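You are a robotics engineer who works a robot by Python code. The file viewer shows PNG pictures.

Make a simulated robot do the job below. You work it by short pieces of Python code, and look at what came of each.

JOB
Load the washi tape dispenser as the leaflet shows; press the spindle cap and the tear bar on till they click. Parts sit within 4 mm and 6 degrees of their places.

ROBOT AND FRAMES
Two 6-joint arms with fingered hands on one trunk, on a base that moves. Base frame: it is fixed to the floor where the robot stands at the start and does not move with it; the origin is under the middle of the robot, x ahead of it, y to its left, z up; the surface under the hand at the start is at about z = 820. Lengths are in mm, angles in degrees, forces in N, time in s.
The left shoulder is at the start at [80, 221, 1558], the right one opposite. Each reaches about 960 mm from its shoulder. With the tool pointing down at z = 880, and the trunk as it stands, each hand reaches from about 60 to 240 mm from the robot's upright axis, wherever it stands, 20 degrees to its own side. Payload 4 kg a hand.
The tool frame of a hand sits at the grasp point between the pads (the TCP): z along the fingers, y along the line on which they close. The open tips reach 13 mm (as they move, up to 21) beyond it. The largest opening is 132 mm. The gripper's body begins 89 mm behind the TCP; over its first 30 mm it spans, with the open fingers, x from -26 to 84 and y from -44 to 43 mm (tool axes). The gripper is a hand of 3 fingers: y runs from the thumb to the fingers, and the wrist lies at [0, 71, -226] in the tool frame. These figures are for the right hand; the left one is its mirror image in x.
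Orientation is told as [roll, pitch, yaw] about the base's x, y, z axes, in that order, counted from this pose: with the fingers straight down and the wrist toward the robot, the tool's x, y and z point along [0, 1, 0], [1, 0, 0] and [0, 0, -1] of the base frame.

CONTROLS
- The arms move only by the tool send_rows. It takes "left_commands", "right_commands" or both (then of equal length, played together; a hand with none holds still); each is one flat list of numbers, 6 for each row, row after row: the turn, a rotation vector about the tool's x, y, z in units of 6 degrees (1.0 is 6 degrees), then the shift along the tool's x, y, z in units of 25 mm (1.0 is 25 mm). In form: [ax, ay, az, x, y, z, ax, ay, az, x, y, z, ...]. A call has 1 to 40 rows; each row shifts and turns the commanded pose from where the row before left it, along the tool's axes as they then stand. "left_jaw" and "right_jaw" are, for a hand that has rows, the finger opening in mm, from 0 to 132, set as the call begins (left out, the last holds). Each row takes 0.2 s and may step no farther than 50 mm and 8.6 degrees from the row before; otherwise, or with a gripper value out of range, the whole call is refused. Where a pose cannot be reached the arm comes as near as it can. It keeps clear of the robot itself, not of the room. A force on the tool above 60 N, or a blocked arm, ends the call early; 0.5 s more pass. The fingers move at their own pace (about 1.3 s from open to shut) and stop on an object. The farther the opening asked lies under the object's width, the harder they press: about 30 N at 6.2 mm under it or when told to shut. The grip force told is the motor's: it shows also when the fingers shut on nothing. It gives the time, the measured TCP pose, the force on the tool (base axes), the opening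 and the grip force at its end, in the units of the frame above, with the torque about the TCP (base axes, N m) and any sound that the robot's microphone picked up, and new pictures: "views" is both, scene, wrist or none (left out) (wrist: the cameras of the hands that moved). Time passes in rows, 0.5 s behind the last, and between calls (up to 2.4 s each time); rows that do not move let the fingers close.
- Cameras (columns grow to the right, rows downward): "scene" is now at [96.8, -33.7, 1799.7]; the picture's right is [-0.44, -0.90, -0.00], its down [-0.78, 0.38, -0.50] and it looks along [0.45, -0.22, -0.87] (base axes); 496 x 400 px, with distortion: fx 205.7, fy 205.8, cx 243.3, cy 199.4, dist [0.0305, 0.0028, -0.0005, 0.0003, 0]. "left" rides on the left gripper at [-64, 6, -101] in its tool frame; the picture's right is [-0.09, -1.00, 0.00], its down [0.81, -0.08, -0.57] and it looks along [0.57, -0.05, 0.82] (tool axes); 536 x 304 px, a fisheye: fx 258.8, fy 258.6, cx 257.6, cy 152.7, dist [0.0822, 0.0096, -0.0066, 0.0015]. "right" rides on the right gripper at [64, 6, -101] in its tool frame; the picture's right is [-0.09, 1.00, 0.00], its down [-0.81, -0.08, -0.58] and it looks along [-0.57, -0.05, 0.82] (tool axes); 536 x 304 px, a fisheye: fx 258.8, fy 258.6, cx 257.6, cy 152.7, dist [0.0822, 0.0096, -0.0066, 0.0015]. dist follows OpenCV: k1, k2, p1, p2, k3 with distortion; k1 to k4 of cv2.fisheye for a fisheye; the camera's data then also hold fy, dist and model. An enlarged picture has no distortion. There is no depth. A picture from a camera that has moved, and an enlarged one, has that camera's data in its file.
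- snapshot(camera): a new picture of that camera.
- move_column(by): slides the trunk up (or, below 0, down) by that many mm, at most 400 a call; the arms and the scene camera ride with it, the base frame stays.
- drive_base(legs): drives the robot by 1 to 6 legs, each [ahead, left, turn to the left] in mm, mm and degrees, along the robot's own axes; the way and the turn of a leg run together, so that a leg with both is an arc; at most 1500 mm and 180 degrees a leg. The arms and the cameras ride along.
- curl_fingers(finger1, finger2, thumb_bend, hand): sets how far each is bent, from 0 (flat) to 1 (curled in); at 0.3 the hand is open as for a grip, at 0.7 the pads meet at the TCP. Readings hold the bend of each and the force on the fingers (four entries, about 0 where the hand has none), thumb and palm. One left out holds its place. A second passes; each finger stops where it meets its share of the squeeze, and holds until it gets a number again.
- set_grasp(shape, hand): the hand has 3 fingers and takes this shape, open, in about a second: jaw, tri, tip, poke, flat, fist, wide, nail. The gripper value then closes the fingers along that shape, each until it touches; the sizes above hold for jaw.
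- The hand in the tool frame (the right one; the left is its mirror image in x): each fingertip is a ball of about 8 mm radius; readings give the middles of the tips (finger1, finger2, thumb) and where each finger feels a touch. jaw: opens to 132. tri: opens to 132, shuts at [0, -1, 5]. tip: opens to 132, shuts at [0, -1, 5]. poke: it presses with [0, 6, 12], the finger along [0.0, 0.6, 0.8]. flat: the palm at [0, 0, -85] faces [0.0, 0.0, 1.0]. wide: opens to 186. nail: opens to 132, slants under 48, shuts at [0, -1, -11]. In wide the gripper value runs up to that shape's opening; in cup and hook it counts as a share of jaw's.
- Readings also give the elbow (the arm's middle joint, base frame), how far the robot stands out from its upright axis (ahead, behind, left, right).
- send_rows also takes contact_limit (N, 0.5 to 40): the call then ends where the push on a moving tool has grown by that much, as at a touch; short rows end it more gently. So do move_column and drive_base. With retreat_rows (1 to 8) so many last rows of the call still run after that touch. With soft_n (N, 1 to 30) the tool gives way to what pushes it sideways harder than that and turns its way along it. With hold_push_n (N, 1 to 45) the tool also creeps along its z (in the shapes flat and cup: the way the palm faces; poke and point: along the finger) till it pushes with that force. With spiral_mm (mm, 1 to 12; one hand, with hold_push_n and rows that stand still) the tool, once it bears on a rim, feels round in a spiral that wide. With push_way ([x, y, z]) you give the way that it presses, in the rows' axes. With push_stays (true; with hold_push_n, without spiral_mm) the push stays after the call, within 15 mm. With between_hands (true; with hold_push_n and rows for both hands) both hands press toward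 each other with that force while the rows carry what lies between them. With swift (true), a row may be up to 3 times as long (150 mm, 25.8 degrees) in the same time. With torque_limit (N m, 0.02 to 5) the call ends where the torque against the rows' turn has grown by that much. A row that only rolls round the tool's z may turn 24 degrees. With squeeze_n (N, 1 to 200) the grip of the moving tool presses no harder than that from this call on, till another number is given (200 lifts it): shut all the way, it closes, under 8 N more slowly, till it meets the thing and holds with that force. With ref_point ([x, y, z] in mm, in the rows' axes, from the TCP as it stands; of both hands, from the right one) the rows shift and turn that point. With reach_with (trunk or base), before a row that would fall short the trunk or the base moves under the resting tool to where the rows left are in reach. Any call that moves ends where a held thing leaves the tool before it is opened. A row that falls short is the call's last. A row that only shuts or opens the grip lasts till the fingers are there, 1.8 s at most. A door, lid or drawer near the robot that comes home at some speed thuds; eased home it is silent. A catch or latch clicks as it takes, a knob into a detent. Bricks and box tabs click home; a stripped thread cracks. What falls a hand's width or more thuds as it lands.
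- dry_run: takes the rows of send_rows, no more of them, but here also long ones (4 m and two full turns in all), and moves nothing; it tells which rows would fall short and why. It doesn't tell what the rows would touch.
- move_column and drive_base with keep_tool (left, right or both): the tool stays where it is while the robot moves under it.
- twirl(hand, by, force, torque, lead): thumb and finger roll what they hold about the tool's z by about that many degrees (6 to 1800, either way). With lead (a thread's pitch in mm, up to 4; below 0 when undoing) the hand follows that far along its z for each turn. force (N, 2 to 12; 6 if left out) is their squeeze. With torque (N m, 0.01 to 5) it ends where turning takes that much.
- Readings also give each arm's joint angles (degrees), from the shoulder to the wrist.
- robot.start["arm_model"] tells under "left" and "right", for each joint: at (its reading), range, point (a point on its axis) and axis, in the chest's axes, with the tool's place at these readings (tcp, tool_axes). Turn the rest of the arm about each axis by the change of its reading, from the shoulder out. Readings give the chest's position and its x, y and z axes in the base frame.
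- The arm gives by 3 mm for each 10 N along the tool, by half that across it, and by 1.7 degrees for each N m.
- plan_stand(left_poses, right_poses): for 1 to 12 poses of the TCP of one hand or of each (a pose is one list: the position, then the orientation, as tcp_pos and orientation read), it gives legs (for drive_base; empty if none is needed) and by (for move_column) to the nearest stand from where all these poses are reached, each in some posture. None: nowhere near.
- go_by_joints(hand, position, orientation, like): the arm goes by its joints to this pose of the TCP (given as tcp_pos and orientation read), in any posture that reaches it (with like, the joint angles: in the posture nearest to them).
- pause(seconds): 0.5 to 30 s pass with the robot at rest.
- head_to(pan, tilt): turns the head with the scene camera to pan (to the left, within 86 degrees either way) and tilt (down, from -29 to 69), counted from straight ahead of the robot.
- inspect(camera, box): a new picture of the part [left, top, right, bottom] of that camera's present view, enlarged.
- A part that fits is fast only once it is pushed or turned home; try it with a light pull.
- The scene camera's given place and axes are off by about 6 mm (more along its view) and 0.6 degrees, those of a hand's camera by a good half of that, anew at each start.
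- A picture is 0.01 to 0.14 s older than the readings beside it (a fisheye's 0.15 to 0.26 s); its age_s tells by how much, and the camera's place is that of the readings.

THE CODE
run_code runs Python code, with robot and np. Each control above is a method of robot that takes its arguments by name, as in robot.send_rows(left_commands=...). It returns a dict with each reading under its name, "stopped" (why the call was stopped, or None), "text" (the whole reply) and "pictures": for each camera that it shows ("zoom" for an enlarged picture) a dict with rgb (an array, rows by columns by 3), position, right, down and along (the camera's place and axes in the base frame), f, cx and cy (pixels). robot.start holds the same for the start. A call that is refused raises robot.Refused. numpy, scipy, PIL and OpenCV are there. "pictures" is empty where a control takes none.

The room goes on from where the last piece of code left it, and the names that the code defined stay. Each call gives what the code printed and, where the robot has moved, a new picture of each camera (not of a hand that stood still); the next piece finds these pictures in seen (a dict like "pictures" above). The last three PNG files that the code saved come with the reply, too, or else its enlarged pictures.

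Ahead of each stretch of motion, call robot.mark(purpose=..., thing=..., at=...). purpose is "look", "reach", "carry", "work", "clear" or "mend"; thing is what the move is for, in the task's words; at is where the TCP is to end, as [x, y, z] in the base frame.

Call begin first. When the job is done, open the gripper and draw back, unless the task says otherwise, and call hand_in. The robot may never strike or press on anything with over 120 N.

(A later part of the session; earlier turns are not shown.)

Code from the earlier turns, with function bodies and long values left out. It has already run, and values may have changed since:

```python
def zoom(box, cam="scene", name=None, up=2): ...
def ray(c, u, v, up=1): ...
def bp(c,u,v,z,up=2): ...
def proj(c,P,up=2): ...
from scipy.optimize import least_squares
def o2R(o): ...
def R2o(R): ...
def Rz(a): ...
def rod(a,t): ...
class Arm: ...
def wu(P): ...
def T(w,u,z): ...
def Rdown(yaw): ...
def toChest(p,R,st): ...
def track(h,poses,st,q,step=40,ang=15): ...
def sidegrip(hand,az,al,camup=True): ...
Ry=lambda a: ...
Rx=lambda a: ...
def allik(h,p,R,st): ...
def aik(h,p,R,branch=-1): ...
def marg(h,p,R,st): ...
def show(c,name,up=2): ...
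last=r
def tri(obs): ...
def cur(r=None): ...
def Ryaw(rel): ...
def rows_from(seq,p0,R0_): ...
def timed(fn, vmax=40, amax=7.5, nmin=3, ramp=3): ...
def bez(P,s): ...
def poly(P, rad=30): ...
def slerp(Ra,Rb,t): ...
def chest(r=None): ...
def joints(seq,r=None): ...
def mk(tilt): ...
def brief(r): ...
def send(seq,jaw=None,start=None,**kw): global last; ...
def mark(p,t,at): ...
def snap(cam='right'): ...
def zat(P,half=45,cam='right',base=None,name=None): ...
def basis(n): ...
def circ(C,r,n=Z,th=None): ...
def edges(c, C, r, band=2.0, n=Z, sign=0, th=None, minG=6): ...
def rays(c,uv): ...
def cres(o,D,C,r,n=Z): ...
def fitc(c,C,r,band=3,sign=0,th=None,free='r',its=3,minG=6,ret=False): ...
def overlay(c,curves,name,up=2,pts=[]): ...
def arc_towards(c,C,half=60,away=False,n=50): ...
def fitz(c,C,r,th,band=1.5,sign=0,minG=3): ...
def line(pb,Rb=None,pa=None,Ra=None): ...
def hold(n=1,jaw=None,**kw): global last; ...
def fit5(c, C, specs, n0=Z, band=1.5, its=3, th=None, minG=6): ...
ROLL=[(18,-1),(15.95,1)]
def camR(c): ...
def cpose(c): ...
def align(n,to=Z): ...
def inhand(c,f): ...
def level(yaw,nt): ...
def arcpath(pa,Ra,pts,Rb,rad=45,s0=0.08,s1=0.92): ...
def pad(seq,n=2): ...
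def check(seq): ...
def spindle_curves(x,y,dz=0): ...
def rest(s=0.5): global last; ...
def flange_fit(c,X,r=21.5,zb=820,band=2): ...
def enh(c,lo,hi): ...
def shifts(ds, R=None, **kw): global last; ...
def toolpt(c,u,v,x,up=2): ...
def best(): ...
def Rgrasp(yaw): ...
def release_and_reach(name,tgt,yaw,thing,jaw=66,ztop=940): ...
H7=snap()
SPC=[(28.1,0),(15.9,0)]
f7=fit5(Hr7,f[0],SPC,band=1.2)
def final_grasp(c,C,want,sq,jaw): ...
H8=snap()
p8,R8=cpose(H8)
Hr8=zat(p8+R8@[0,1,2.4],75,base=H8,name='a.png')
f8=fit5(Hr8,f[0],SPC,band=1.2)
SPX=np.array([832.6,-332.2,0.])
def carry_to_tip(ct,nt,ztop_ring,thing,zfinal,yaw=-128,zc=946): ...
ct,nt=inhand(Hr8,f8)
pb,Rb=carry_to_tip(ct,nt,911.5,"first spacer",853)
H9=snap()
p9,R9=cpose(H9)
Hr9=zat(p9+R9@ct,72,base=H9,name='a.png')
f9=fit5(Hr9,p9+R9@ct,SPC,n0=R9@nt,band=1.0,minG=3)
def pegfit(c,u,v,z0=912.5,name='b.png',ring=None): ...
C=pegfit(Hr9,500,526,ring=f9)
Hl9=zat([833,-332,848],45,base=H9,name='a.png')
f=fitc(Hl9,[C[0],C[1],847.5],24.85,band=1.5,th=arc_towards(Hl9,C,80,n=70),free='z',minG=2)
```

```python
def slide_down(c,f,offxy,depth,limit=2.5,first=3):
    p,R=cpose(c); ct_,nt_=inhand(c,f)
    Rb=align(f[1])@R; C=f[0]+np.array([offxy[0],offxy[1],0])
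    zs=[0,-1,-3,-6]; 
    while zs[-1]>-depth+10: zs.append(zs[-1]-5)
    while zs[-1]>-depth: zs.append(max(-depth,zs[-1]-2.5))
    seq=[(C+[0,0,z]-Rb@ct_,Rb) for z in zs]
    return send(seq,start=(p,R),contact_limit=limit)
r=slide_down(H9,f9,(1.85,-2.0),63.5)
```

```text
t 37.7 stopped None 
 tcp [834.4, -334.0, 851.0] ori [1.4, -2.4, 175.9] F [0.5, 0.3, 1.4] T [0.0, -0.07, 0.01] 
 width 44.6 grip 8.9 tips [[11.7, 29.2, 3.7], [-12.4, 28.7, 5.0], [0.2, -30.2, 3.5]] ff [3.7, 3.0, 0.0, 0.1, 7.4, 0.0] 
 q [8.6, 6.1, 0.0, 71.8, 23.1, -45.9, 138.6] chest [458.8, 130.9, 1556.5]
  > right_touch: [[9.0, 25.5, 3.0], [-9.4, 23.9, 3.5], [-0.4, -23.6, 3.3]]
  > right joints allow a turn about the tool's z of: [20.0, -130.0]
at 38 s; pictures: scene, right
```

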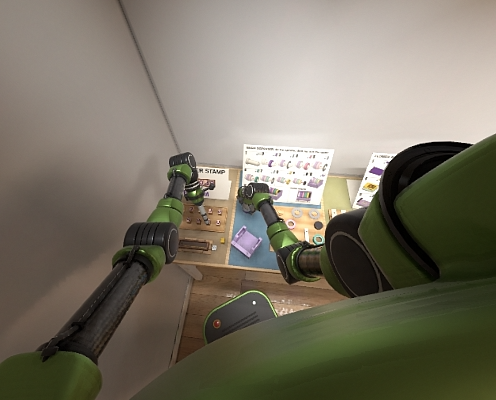

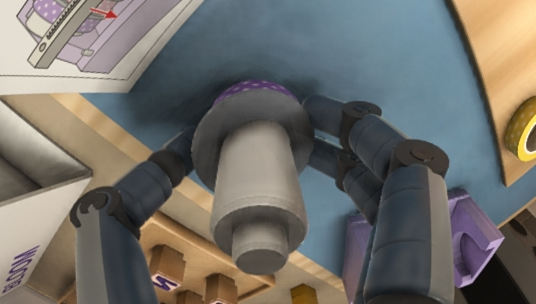

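```python
H10=snap(); p10,R10=cpose(H10); print(p10)
Hr10=zat([834,-333,855],85,base=H10,name='a.png')
zs=zoom([226,190,268,224],name='b.png')
f=fitc(Hr10,[834.5,-333.5,853],28.1,band=2.5,free='z',minG=2); print(f)
f10=fit5(Hr10,f[0],[(28.1,0)],band=1.0,minG=2); print(f10,inhand(Hr10,f10))
overlay(enh(Hr10,10,150),[circ(f10[0],28.1,f10[1]),circ(f10[0],15.9,f10[1])],'c.png')
```

```text
[ 834.7  -334.07  852.02]
(array([ 835.72, -332.65,  853.01]), 28.1, 26, 0.111)
(array([ 835.74, -333.12,  854.15]), array([-0.04,  0.04,  1.  ]), 28, 0.096) (array([-0.97, -0.87, -2.19]), array([-0.01,  0.08, -1.  ]))
at 38 s; pictures: a.png, b.png, c.png
```

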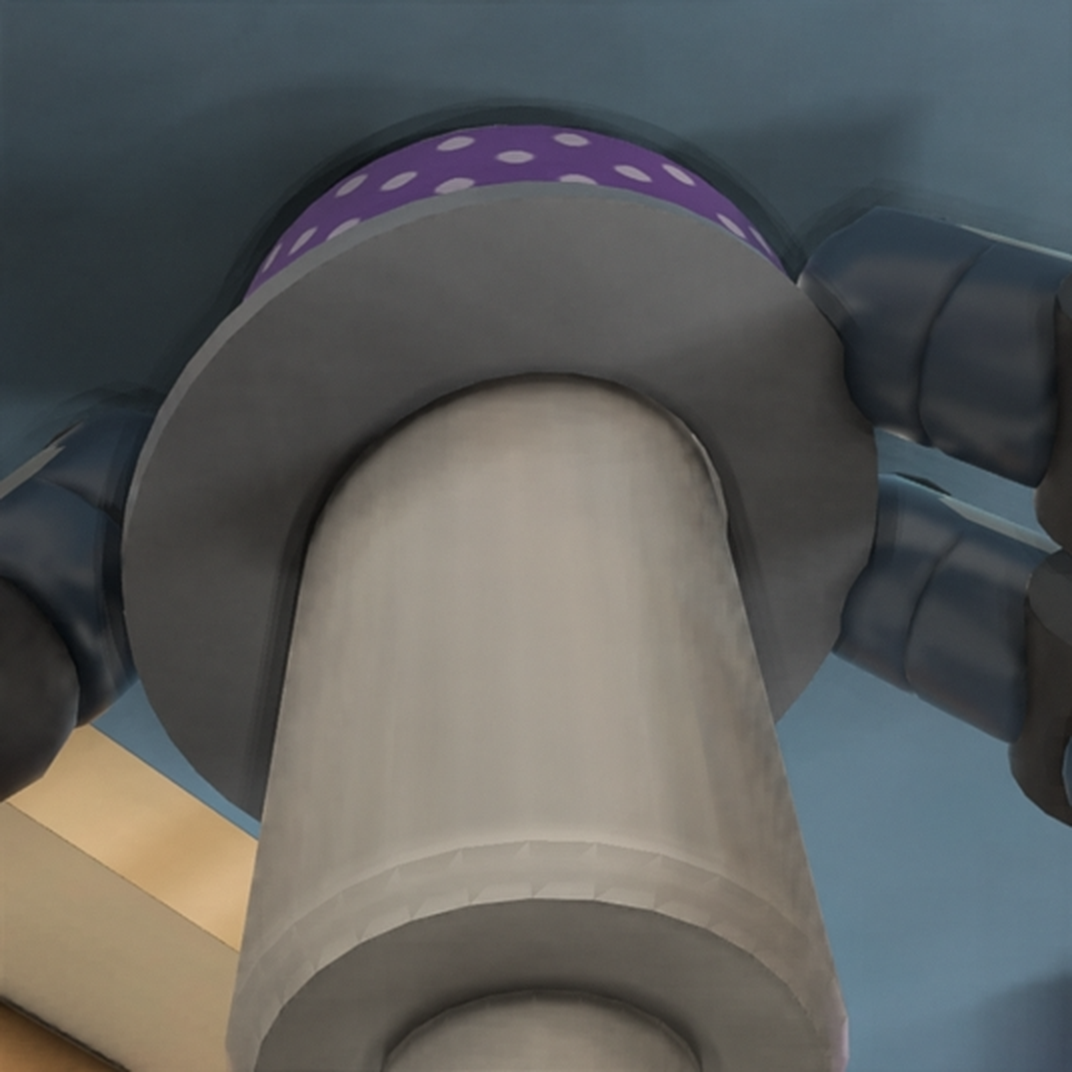

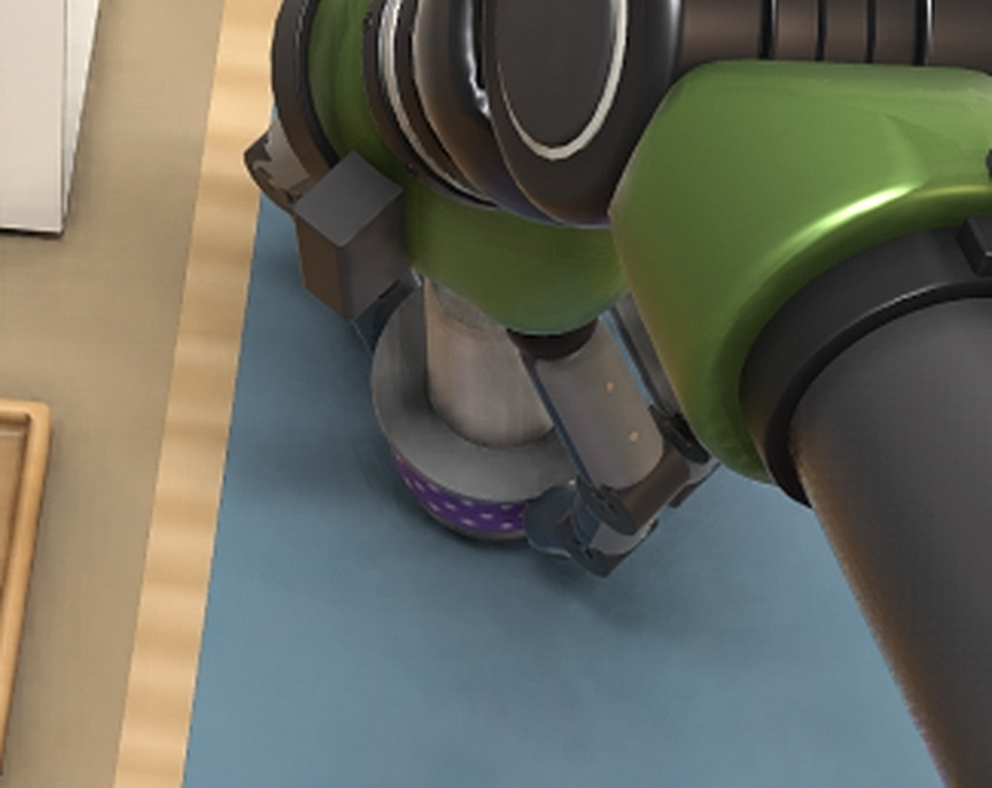

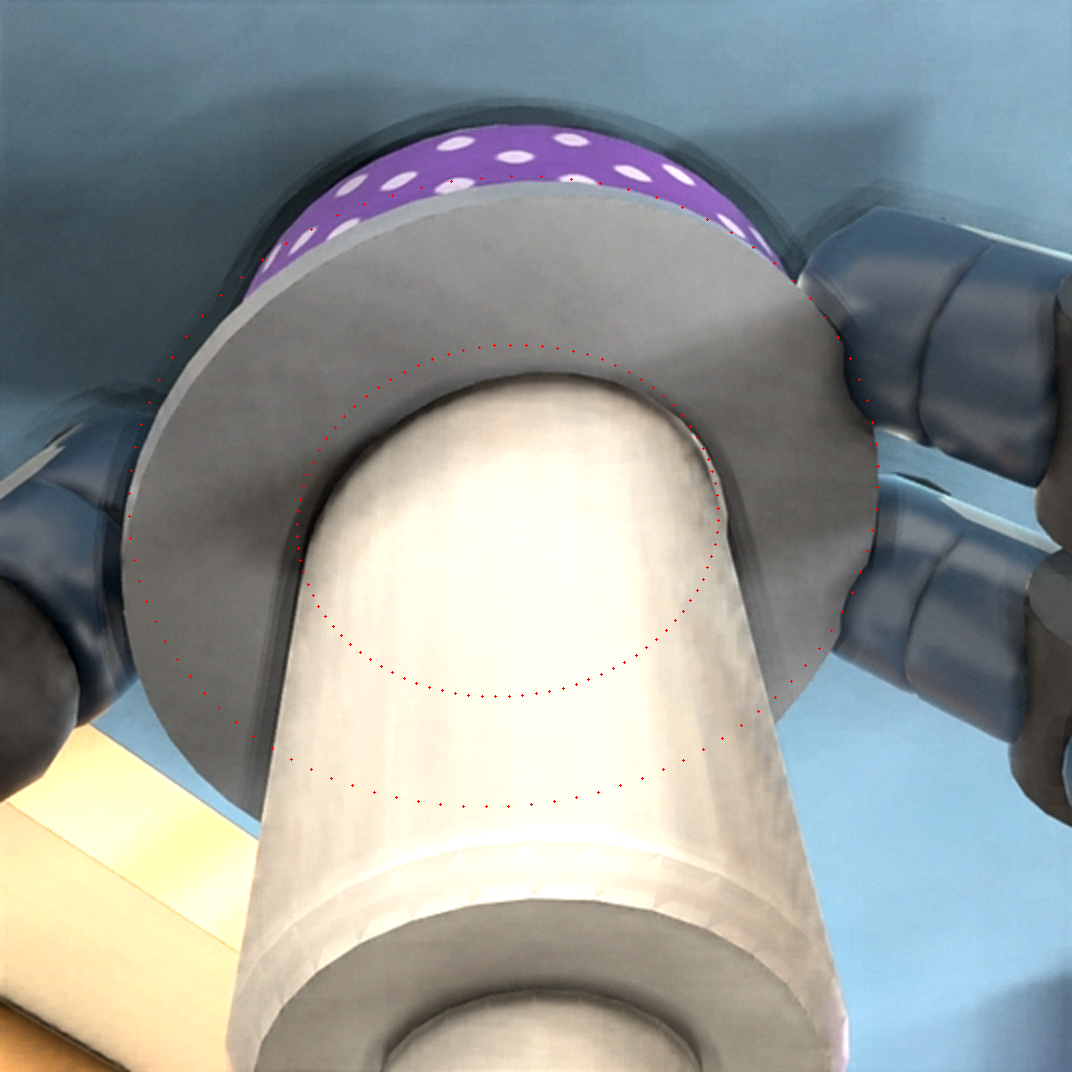

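```python
mark("clear","first spacer",[834.5,-334,940])
r=hold(2,jaw=68)
H11=snap(); Hr11=zat([834,-333,852],85,base=H11,name='a.png')
f=fitc(Hr11,[834.5,-333.5,851],28.1,band=2.0,free='z',minG=2); print(f)
f11=fit5(Hr11,f[0],[(28.1,0)],band=0.8,minG=2); print(f11)
overlay(enh(Hr11,10,150),[circ(f11[0],28.1,f11[1]),circ(f11[0],15.9,f11[1])],'a.png')
```

```text
t 39.4 stopped None 
 tcp [834.1, -334.0, 850.5] ori [1.4, -2.6, 175.9] F [-0.3, -1.2, -0.2] T [-0.01, 0.03, 0.03] 
 width 68.2 grip 0.1 tips [[12.2, 42.2, 5.2], [-12.1, 42.2, 5.1], [-0.5, -43.0, 4.0]] ff [0.0, 0.0, 0.1, 0.0, 0.0, 0.1] 
 q [8.6, 6.1, 0.0, 71.7, 23.0, -45.9, 138.7] chest [458.8, 130.8, 1556.5]
  > right_mean force: [0.18, -0.13, 0.4]
  > right joints allow a turn about the tool's z of: [20.0, -130.0]
(array([ 835.28, -334.07,  853.49]), 28.1, 46, 0.148)
(array([ 835.28, -333.67,  852.66]), array([-0.01, -0.06,  1.  ]), 61, 0.085)
at 39 s; pictures: scene, right, a.png
```

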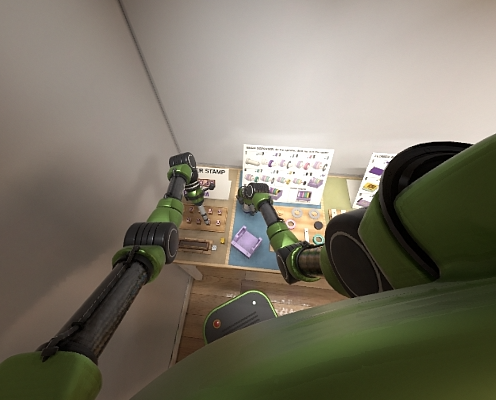

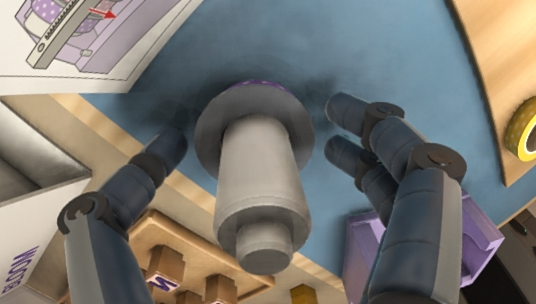

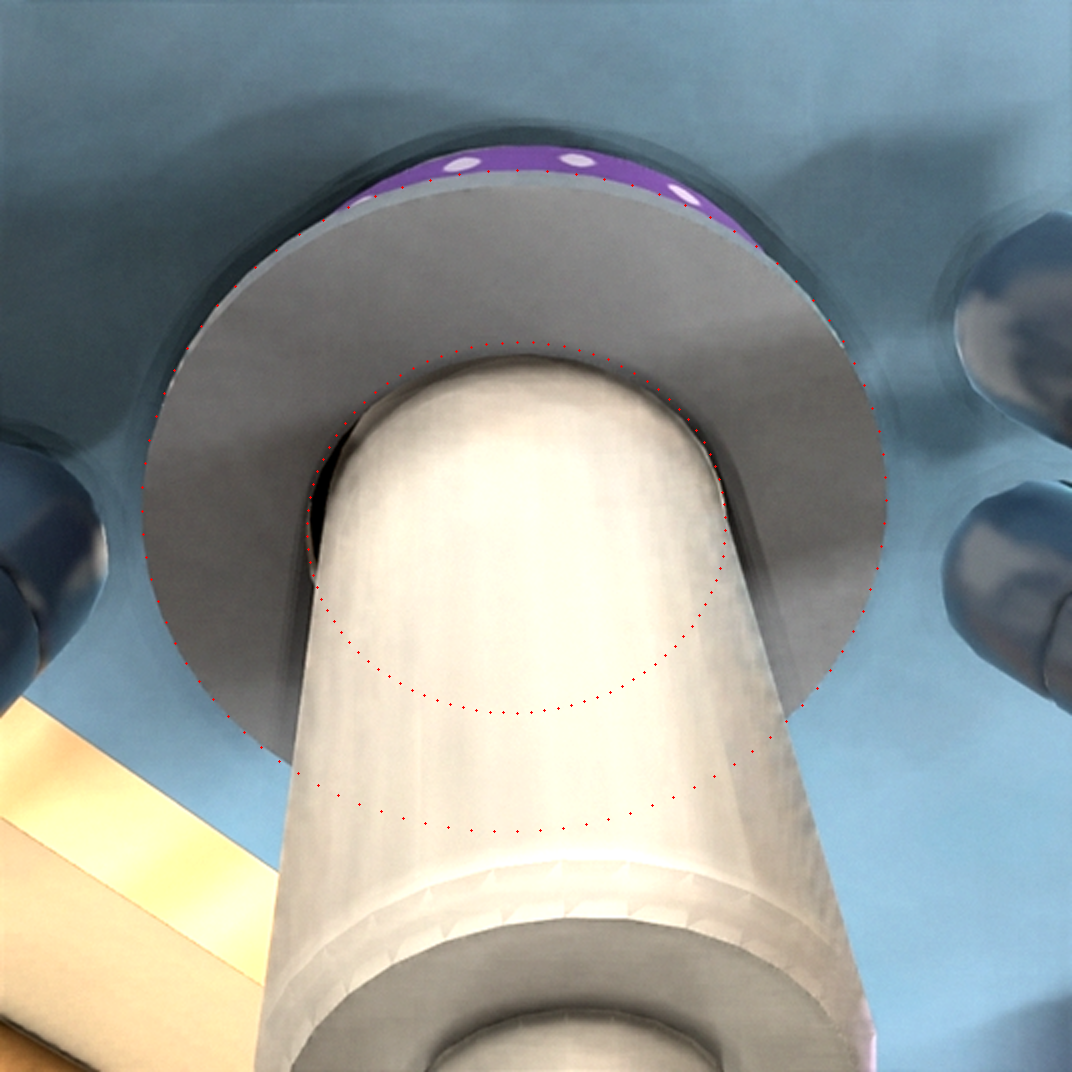

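```python
def reach(tgt,yaw,thing,jaw=None,ztop=940,Rb=None,yoff=0.8,high=42):
    pa,Ra=best()
    Rb=Rgrasp(yaw) if Rb is None else Rb; pb=np.array(tgt,float)-yoff*Rb[:,1]
    top=np.array([pa[0],pa[1],ztop]); dirn=(pb-top)*[1,1,0]; L=np.linalg.norm(dirn); dirn/=L
    pts=[top,top+dirn*min(95,L*0.55)-[0,0,2],np.array([pb[0],pb[1],pb[2]+high]),pb]
    path=poly([pa]+pts,26)
    tot=sum(np.linalg.norm(a-b) for a,b in zip([pa]+pts[:-1],pts)); s0=(ztop-pa[2])/tot; s1_=1-40/tot
    fn=lambda s:(path(s),slerp(Ra,Rb,float(np.clip((s-s0)/(s1_-s0),0,1))))
    seq=timed(fn,vmax=32,ramp=4); seq=pad(seq,3); check(seq)
    mark("reach",thing,pb)
    r=send(seq,start=(pa,Ra),jaw=jaw); return pb,Rb
def ringfit(C0,specs,name='a.png',r0=18,sg=-1):
    H=snap(); c=zat(C0,75,base=H)
    f=fitc(c,C0,r0,band=4.5,sign=sg,free='xy',minG=4); f=fit5(c,f[0],specs,band=1.0,minG=3); print(f)
    overlay(c,[circ(f[0],s[0],f[1]) for s in specs],name)
    return c,f
pb,Rb=reach([609.1,-401.8,851],-128,"pink washi roll")
c,f=ringfit([609.1,-401.8,842],ROLL); print(pb,cpose(c)[0])
```

```text
rows 18 margins [ 61.9   56.97  48.49 125.29  43.84  27.42] err 0.005121077034549095 min|q6| 47.475355837426214
t 43.0 stopped None 
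 tcp [607.5, -403.6, 848.8] ori [-0.3, -1.0, 175.9] F [0.5, 0.5, -0.3] T [0.0, 0.01, -0.01] 
 width 68.3 grip 0.0 tips [[12.2, 42.2, 5.2], [-12.1, 42.2, 5.1], [-0.5, -43.0, 4.0]] ff [0.1, 0.0, 0.0, 0.0, 0.0, 0.0] 
 q [45.8, -7.8, 0.0, 86.4, 39.2, -66.6, 101.2] chest [457.0, 131.8, 1557.9]
  > right_mean force: [-0.1, 0.0, -0.03]
  > right joints allow a turn about the tool's z of: [50.0, -100.0]
(array([ 609.38, -401.77,  844.34]), array([-0., -0.,  1.]), 180, 0.031)
[ 609.9  -401.86  850.98] [ 607.67 -402.08  850.52]
at 43 s; pictures: scene, right, a.png
```

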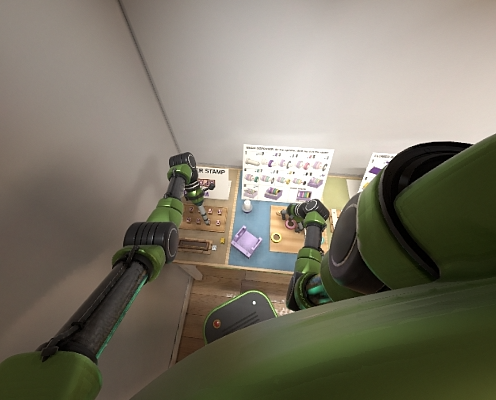

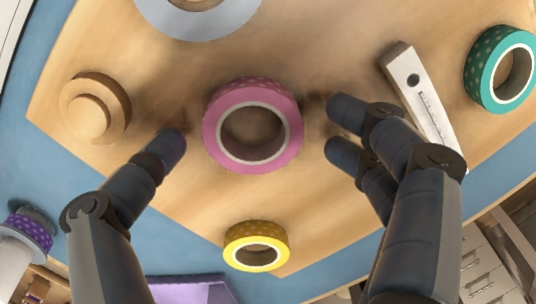

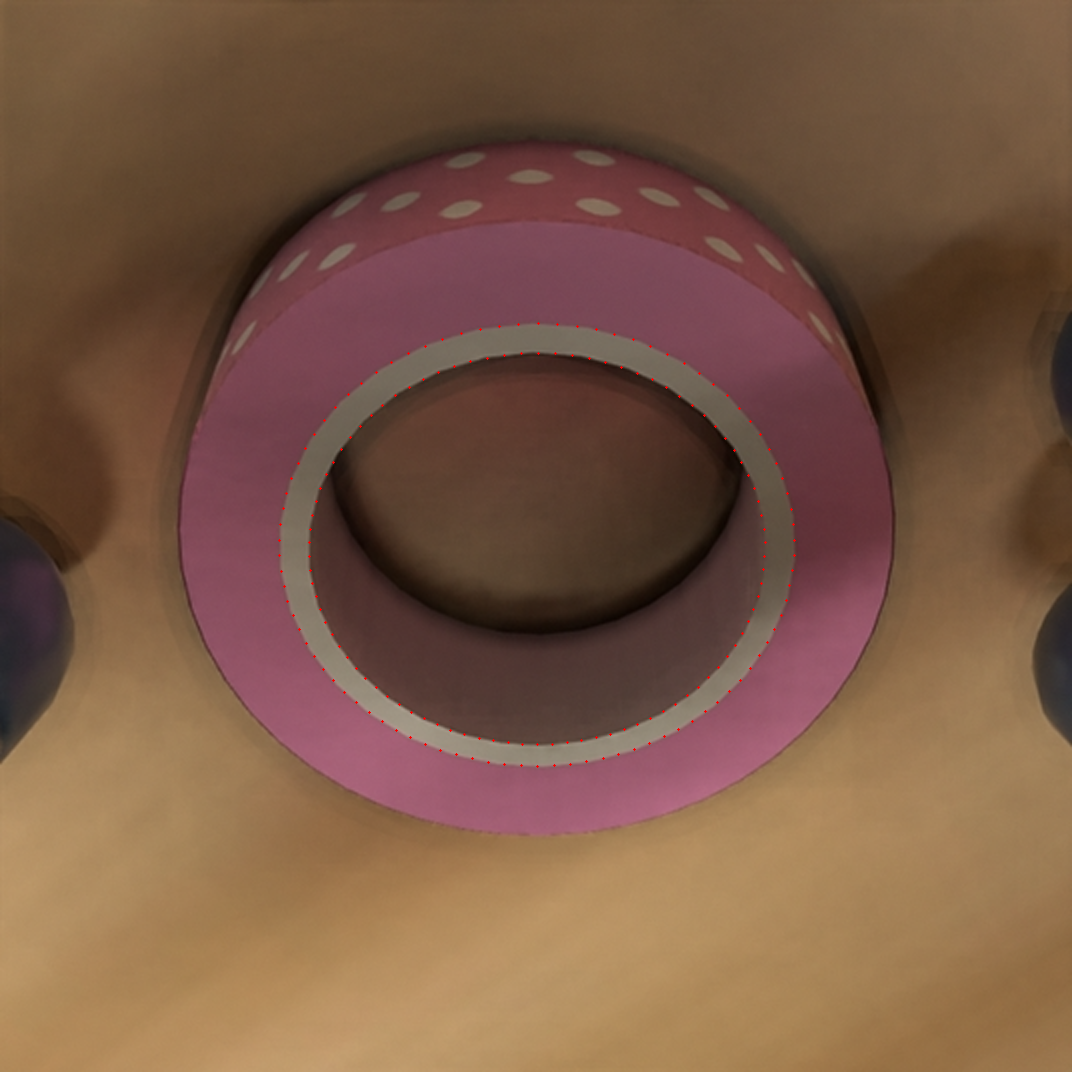

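```python
zat([833,-333,860],45,name='c.png')
r=final_grasp(c,f[0],[0,0.9,-0.3],12,38)
def heldfit(ct,nt,specs,name='a.png',half=72):
    H=snap(); p,R=cpose(H); c=zat(p+R@ct,half,base=H,name=name)
    f=fit5(c,p+R@ct,specs,n0=R@nt,band=1.3,minG=3); print(f,inhand(c,f)); return c,f
c,f=heldfit(np.array([0,1.,-0.8]),np.array([0,0.03,-1.]),ROLL,name=None)
ct,nt=inhand(c,f)
if f[2]>140 and last['right_width']>40:
    SPX=np.array([833.8,-333.5,0.])
    pb,Rb=carry_to_tip(ct,nt,922.5,"pink washi roll",865)
    c,f=heldfit(ct,nt,ROLL)
```

```text
move [ 2.6   0.25 -6.49]
t 44.0 stopped None 
 tcp [610.1, -401.7, 843.6] ori [-0.3, -1.0, 175.9] F [0.0, 0.6, 0.2] T [0.01, 0.02, 0.0] 
 width 68.3 grip 0.0 tips [[12.2, 42.2, 5.2], [-12.1, 42.2, 5.1], [-0.5, -43.0, 4.0]] ff [0.0, 0.0, 0.0, 0.1, 0.3, 0.1] 
 q [45.2, -7.4, 0.0, 85.1, 39.4, -65.5, 101.0] chest [457.1, 131.7, 1557.9]
  > right joints allow a turn about the tool's z of: [50.0, -300.0]
t 45.1 stopped None 
 tcp [610.0, -401.7, 843.5] ori [-0.2, -1.0, 175.9] F [0.2, 0.1, -0.4] T [0.01, 0.0, 0.03] 
 width 43.8 grip 11.9 tips [[11.9, 30.2, 4.9], [-11.6, 28.9, 5.3], [-0.2, -30.4, 3.8]] ff [5.3, 5.1, 0.0, 0.1, 10.4, 0.0] 
 q [45.2, -7.4, 0.0, 85.0, 39.4, -65.5, 101.0] chest [457.1, 131.8, 1557.9]
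  > right_mean force: [0.16, -0.24, 0.39]
  > right_touch: [[8.1, 24.8, 4.8], [-10.2, 24.4, 5.1], [1.4, -23.3, 4.2]]
  > right joints allow a turn about the tool's z of: [50.0, -300.0]
(array([ 611.04, -401.47,  842.91]), array([-0.01, -0.  ,  1.  ]), 180, 0.028) (array([-0.24,  0.56,  0.09]), array([-0.  ,  0.02, -1.  ]))
rows 19 margins [ 62.07  57.21  48.91 124.96  43.31  27.95] err 0.003416384625246483 min|q6| 57.66343376318241
t 49.0 stopped None 
 tcp [833.6, -335.8, 921.5] ori [-0.1, -1.2, 176.0] F [-0.3, 0.3, 0.0] T [-0.01, 0.02, 0.0] 
 width 43.1 grip 12.2 tips [[11.9, 30.2, 4.9], [-11.6, 28.9, 5.3], [-0.2, -30.4, 3.8]] ff [5.9, 5.7, 0.1, 0.1, 11.5, 0.0] 
 q [9.7, 3.5, 0.0, 86.8, 22.4, -57.6, 142.9] chest [459.1, 131.5, 1559.0]
  > right_mean force: [-0.14, 0.15, -0.26]
  > right_touch: [[8.6, 25.3, 5.7], [-10.2, 24.0, 4.7], [1.4, -22.8, 4.2]]
  > right joints allow a turn about the tool's z of: [20.0, -110.0]
(array([ 833.49, -333.94,  922.42]), array([-0.01, -0.01,  1.  ]), 175, 0.037) (array([-0.09,  0.71,  0.13]), array([ 0.01,  0.03, -1.  ]))
at 49 s; pictures: scene, right, c.png, a.png
```

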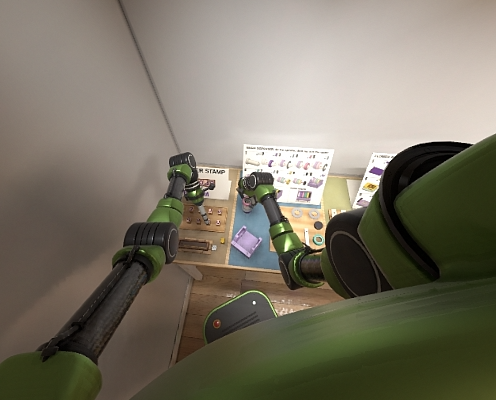

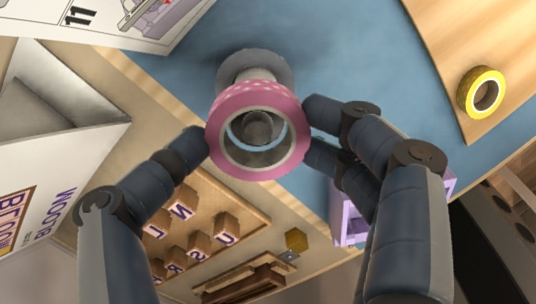

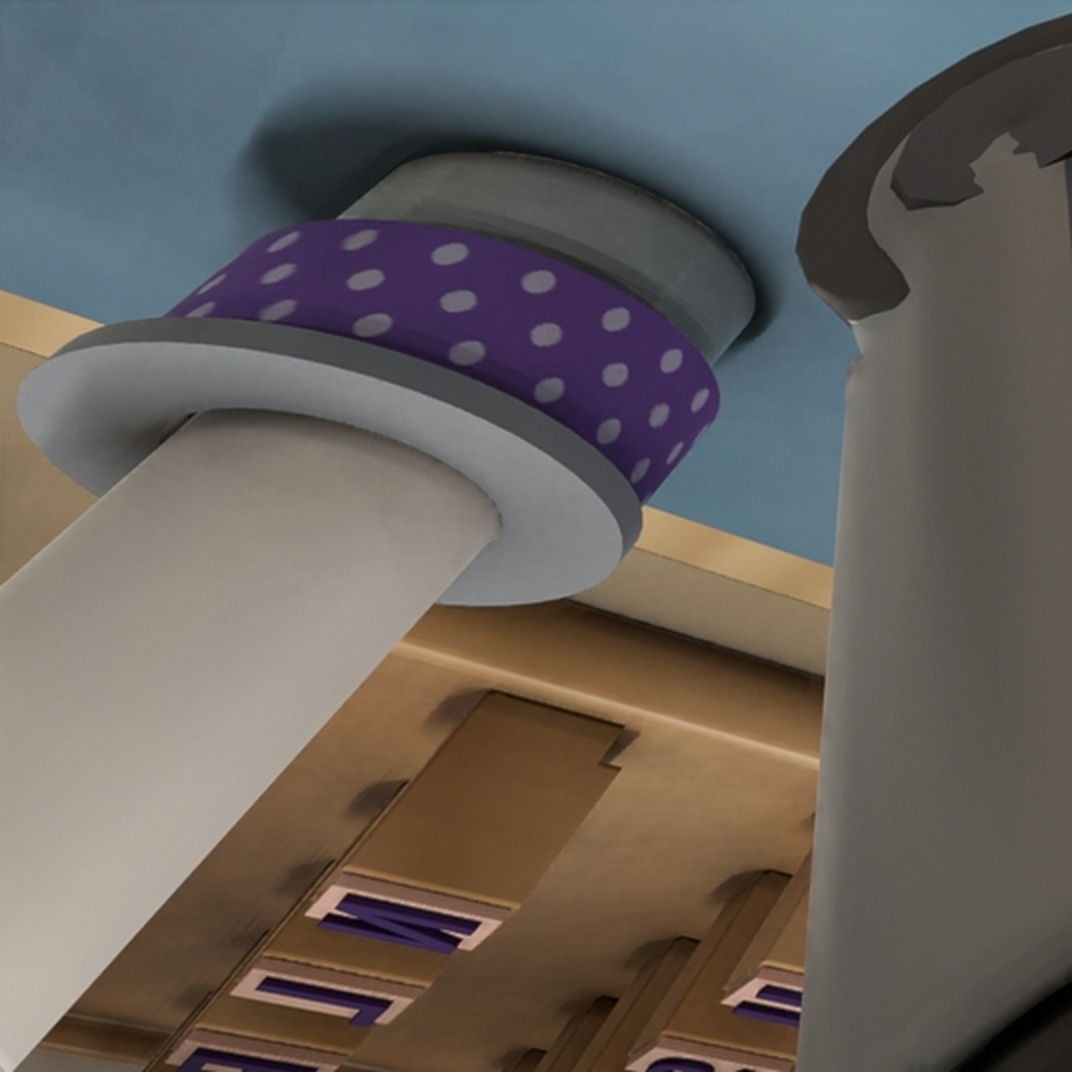

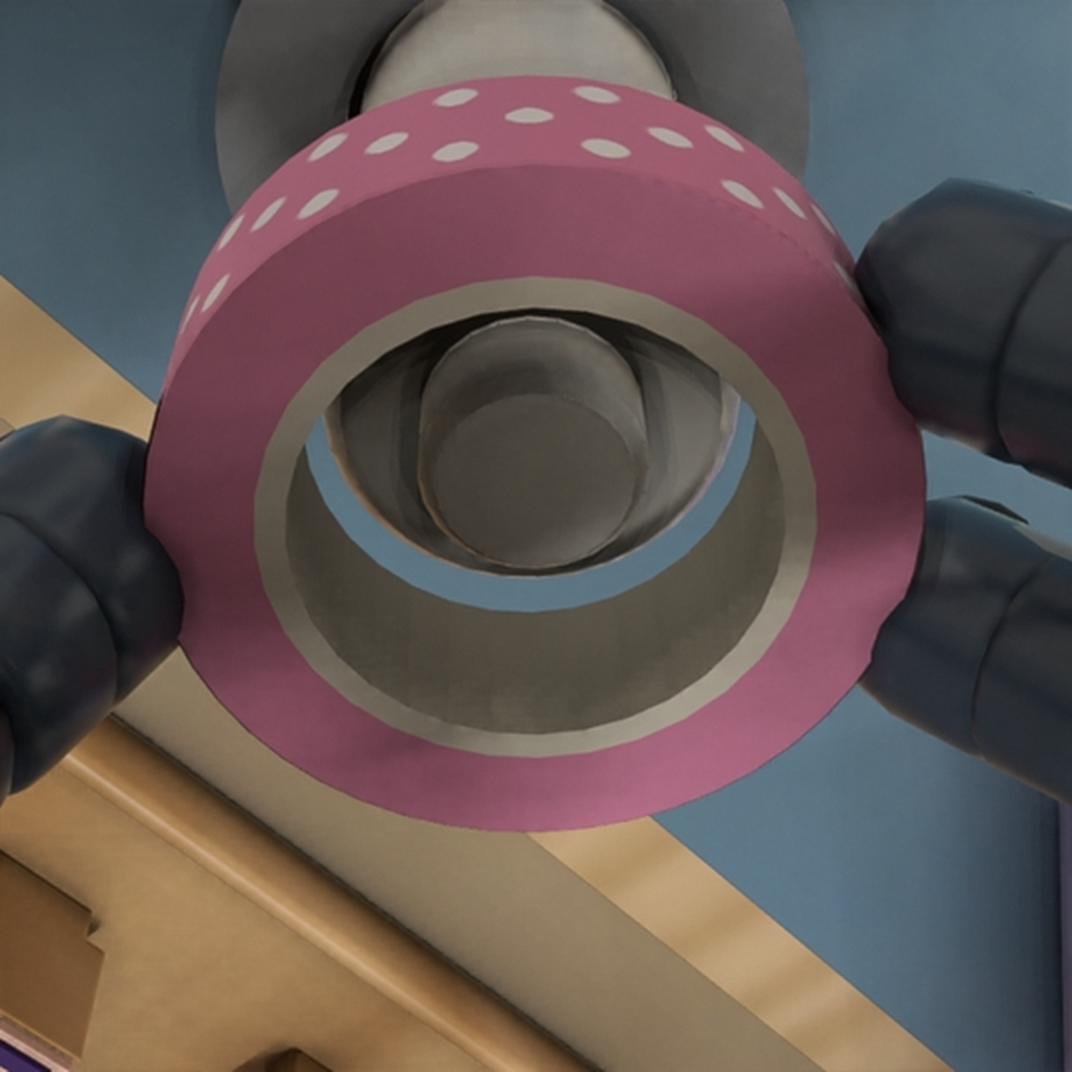

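```python
C=pegfit(c,533,480,ring=f); print('offset',C-f[0],np.degrees(f[1][:2]))
def rimfit(c,C,band=0.8):
    uv=edges(c,C-[0,0,10],14.4,band,th=arc_towards(c,C,80,True,70),minG=4); 
    return uv
uv=rimfit(c,C); print(len(uv))
```

```text
peg [ 833.54 -333.41  914.95] 90 0.037
offset [ 0.05  0.53 -7.47] [-0.65 -0.59]
70
at 49 s; pictures: b.png
```

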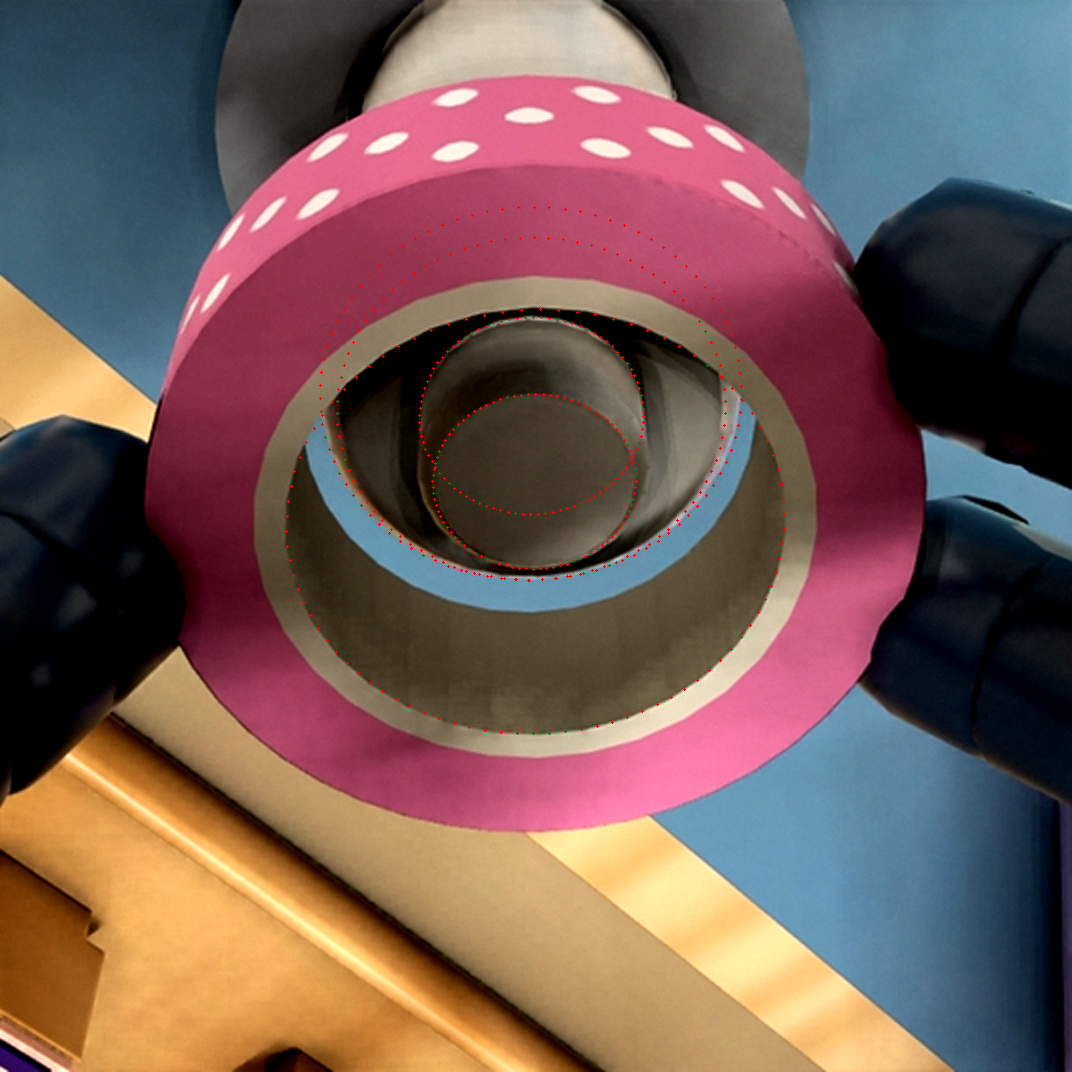

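```python
r=slide_down(c,f,(0.1,0.9),56.5)
```

```text
t 52.4 stopped None 
 tcp [834.4, -333.7, 865.9] ori [0.4, -2.0, 175.8] F [-0.7, -0.1, 3.0] T [0.01, -0.05, 0.03] 
 width 43.1 grip 12.2 tips [[11.9, 30.2, 4.9], [-11.6, 28.9, 5.3], [-0.2, -30.4, 3.8]] ff [6.2, 5.8, 0.0, 0.0, 11.4, 0.0] 
 q [9.1, 5.4, 0.0, 75.3, 23.8, -48.8, 139.2] chest [458.8, 131.6, 1559.0]
  > right_touch: [[8.8, 25.2, 5.2], [-9.8, 24.0, 5.9], [0.9, -22.9, 4.1]]
  > right joints allow a turn about the tool's z of: [20.0, -330.0]
at 52 s; pictures: scene, right
```

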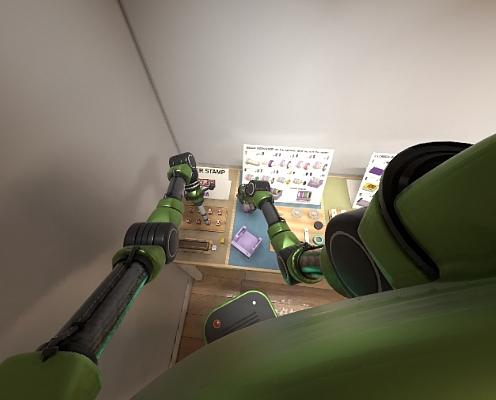

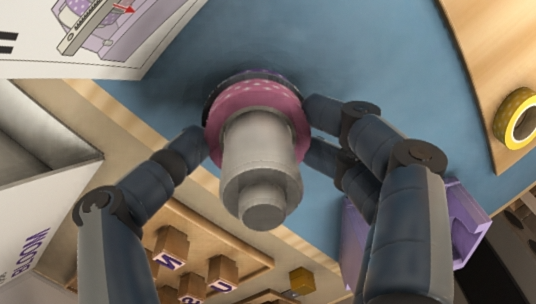

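```python
mark("clear","pink washi roll",[834.4,-333.7,940])
hold(1,jaw=67)
pb,Rb=reach([617.6,-477.0,851],-128,"second spacer")
c,f=ringfit([617.6,-477.0,840.5],SPC,r0=15.9,sg=0); print(pb,cpose(c)[0])
```

```text
t 53.6 stopped None 
 tcp [835.5, -333.5, 864.9] ori [0.4, -2.0, 175.8] F [0.6, 0.0, -0.6] T [-0.01, 0.04, -0.03] 
 width 65.9 grip 0.1 tips [[12.0, 41.2, 5.8], [-12.9, 41.1, 4.2], [0.3, -42.3, 4.2]] ff [0.1, 0.0, 0.0, 0.0, 0.1, 0.0] 
 q [9.0, 5.5, 0.0, 74.9, 23.8, -48.5, 139.1] chest [459.0, 131.6, 1559.0]
  > right_mean force: [-0.18, -0.13, 1.27]
  > right joints allow a turn about the tool's z of: [20.0, -330.0]
rows 18 margins [ 59.23  65.44  54.08 124.58  42.78  28.9 ] err 0.004010414629391493 min|q6| 49.4509091715201
t 57.5 stopped None 
 tcp [617.6, -479.8, 849.3] ori [0.2, -1.3, 176.0] F [-0.5, 1.1, 0.5] T [0.0, 0.03, 0.0] 
 width 66.4 grip 0.1 tips [[12.0, 41.2, 5.8], [-12.9, 41.1, 4.2], [-0.2, -43.4, 3.8]] ff [0.0, 0.1, 0.0, 0.0, 0.1, 0.1] 
 q [47.9, 3.8, 0.0, 74.4, 39.2, -67.3, 98.9] chest [458.1, 131.0, 1558.2]
  > right_mean force: [-0.23, 0.08, -0.06]
  > right joints allow a turn about the tool's z of: [50.0, -290.0]
(array([ 619.85, -475.79,  842.05]), array([-0., -0.,  1.]), 163, 0.034)
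[ 618.4  -477.06  850.98] [ 618.47 -478.51  852.29]
at 58 s; pictures: scene, right, a.png
```

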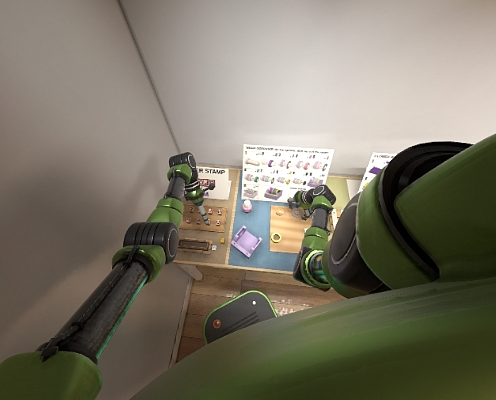

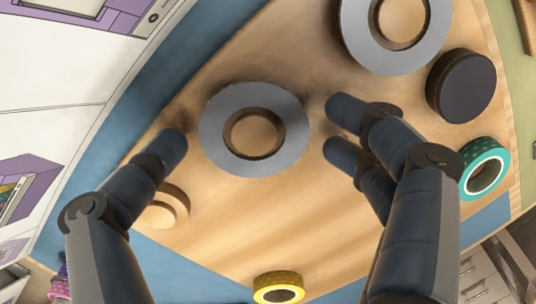

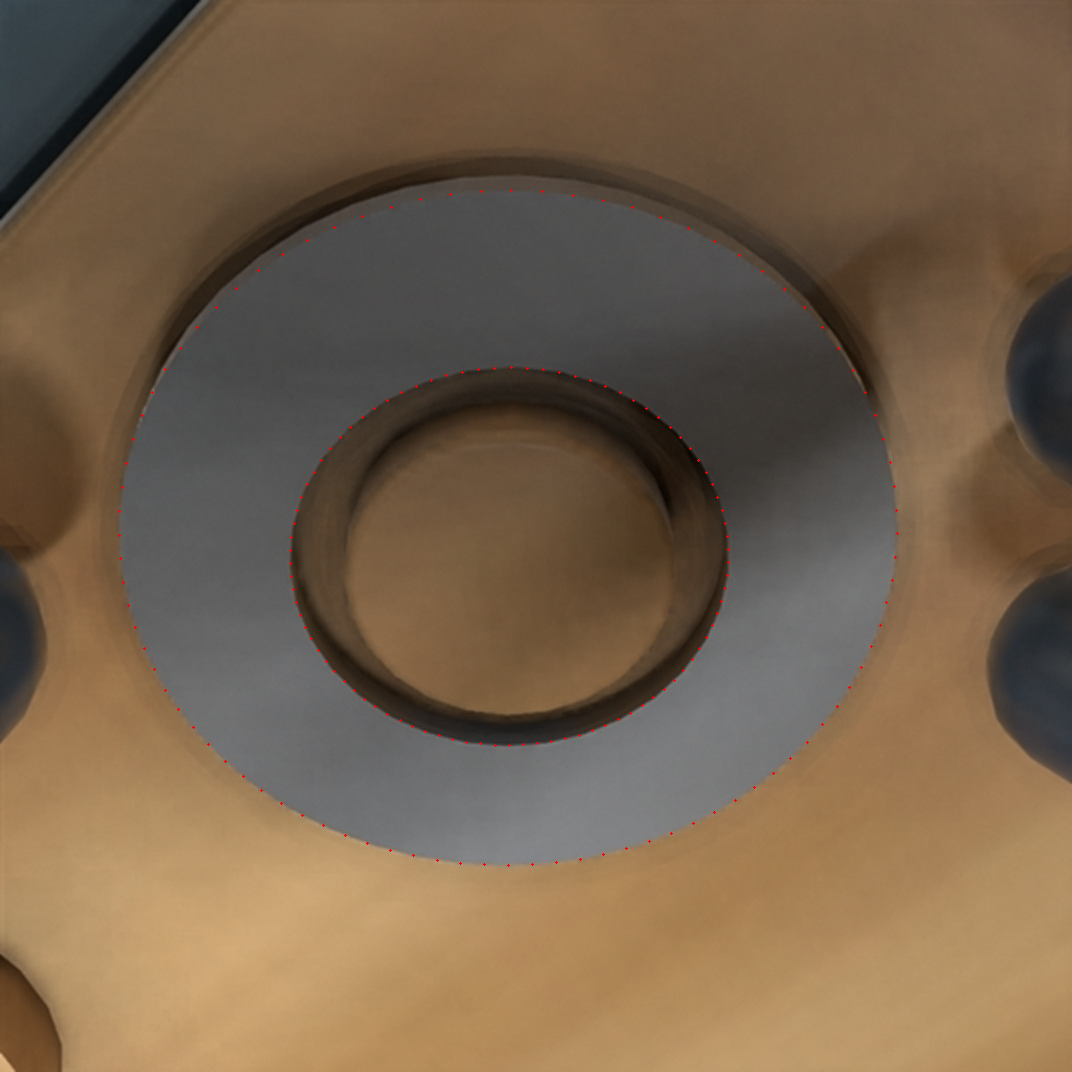

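```python
H=snap()
ct_=zat([461.7,-417.5,842],50,base=H); 
try:
    ft_=fitc(ct_,[463,-417,843.5],18,band=4,sign=-1,free='xy'); print('teal',ft_, fitc(ct_,ft_[0],18,band=1,sign=-1,free='z'))
except Exception as e: print(e)
cc_=zat([499,-485,841],55,base=H,name='c.png'); Hcap=cc_
r=final_grasp(c,f[0],[0,0.3,3.0],9,40)
c,f=heldfit(np.array([0,0.2,2.4]),np.array([0,0.03,-1.]),SPC,name=None)
ct,nt=inhand(c,f)
if f[2]>120 and last['right_width']>47:
    SPX=np.array([834.2,-333.3,0.])
    pb,Rb=carry_to_tip(ct,nt,911.5,"second spacer",871)
    c,f=heldfit(ct,nt,SPC)
```

```text
teal (array([ 462.05, -416.47,  843.5 ]), 18, 90, 0.031) (array([ 462.81, -417.11,  844.06]), 18, 90, 0.031)
move [ 1.74  2.71 -7.24]
t 58.6 stopped None 
 tcp [619.1, -475.9, 845.1] ori [0.3, -1.3, 176.0] F [-0.2, 0.1, -0.3] T [0.0, -0.02, -0.02] 
 width 66.4 grip 0.0 tips [[12.0, 41.2, 5.8], [-12.9, 41.1, 4.2], [-0.2, -43.4, 3.8]] ff [0.0, 0.1, 0.1, 0.0, 0.0, 0.0] 
 q [47.6, 3.6, 0.0, 73.6, 39.4, -66.3, 98.6] chest [458.1, 131.0, 1558.2]
  > right joints allow a turn about the tool's z of: [50.0, -290.0]
t 59.6 stopped None 
 tcp [619.0, -476.1, 844.9] ori [0.2, -1.3, 176.0] F [0.4, -0.5, -0.1] T [-0.01, -0.03, -0.02] 
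 width 49.0 grip 9.3 tips [[12.6, 33.7, 4.6], [-12.1, 31.5, 4.7], [-0.1, -32.3, 3.4]] ff [4.3, 3.6, 0.1, 0.0, 7.8, 0.0] 
 q [47.6, 3.6, 0.0, 73.5, 39.4, -66.3, 98.5] chest [458.1, 131.0, 1558.2]
  > right_mean force: [0.02, -0.09, -0.14]
  > right_touch: [[9.1, 28.7, 4.7], [-9.8, 25.8, 5.2], [-0.1, -25.9, 3.9]]
  > right joints allow a turn about the tool's z of: [50.0, -290.0]
(array([ 618.37, -475.63,  841.7 ]), array([-0.01,  0.02,  1.  ]), 149, 0.048) (array([0.44, 0.53, 3.84]), array([-0.01,  0.03, -1.  ]))
rows 20 margins [ 59.65  65.47  53.51 124.94  41.82  28.06] err 0.0026739576884899263 min|q6| 57.25929587000303
t 63.7 stopped None 
 tcp [835.0, -332.7, 915.6] ori [-0.8, -1.9, 176.0] F [-1.4, 0.5, 0.0] T [0.01, -0.02, 0.02] 
 width 48.9 grip 9.0 tips [[12.6, 33.7, 4.6], [-12.1, 31.5, 4.7], [-0.1, -32.3, 3.4]] ff [4.6, 4.0, 0.0, 0.0, 8.3, 0.0] 
 q [9.5, 3.8, 0.0, 85.6, 22.4, -57.4, 143.1] chest [459.2, 131.8, 1558.5]
  > right_mean force: [0.14, -0.03, -0.13]
  > right_touch: [[9.1, 27.6, 5.4], [-10.0, 26.2, 4.9], [0.5, -26.5, 3.0]]
  > right joints allow a turn about the tool's z of: [20.0, -110.0]
(array([ 834.68, -331.6 ,  911.09]), array([-0.01, -0.01,  1.  ]), 161, 0.041) (array([0.56, 0.55, 3.9 ]), array([-0.  ,  0.04, -1.  ]))
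at 64 s; pictures: scene, right, c.png, a.png
```

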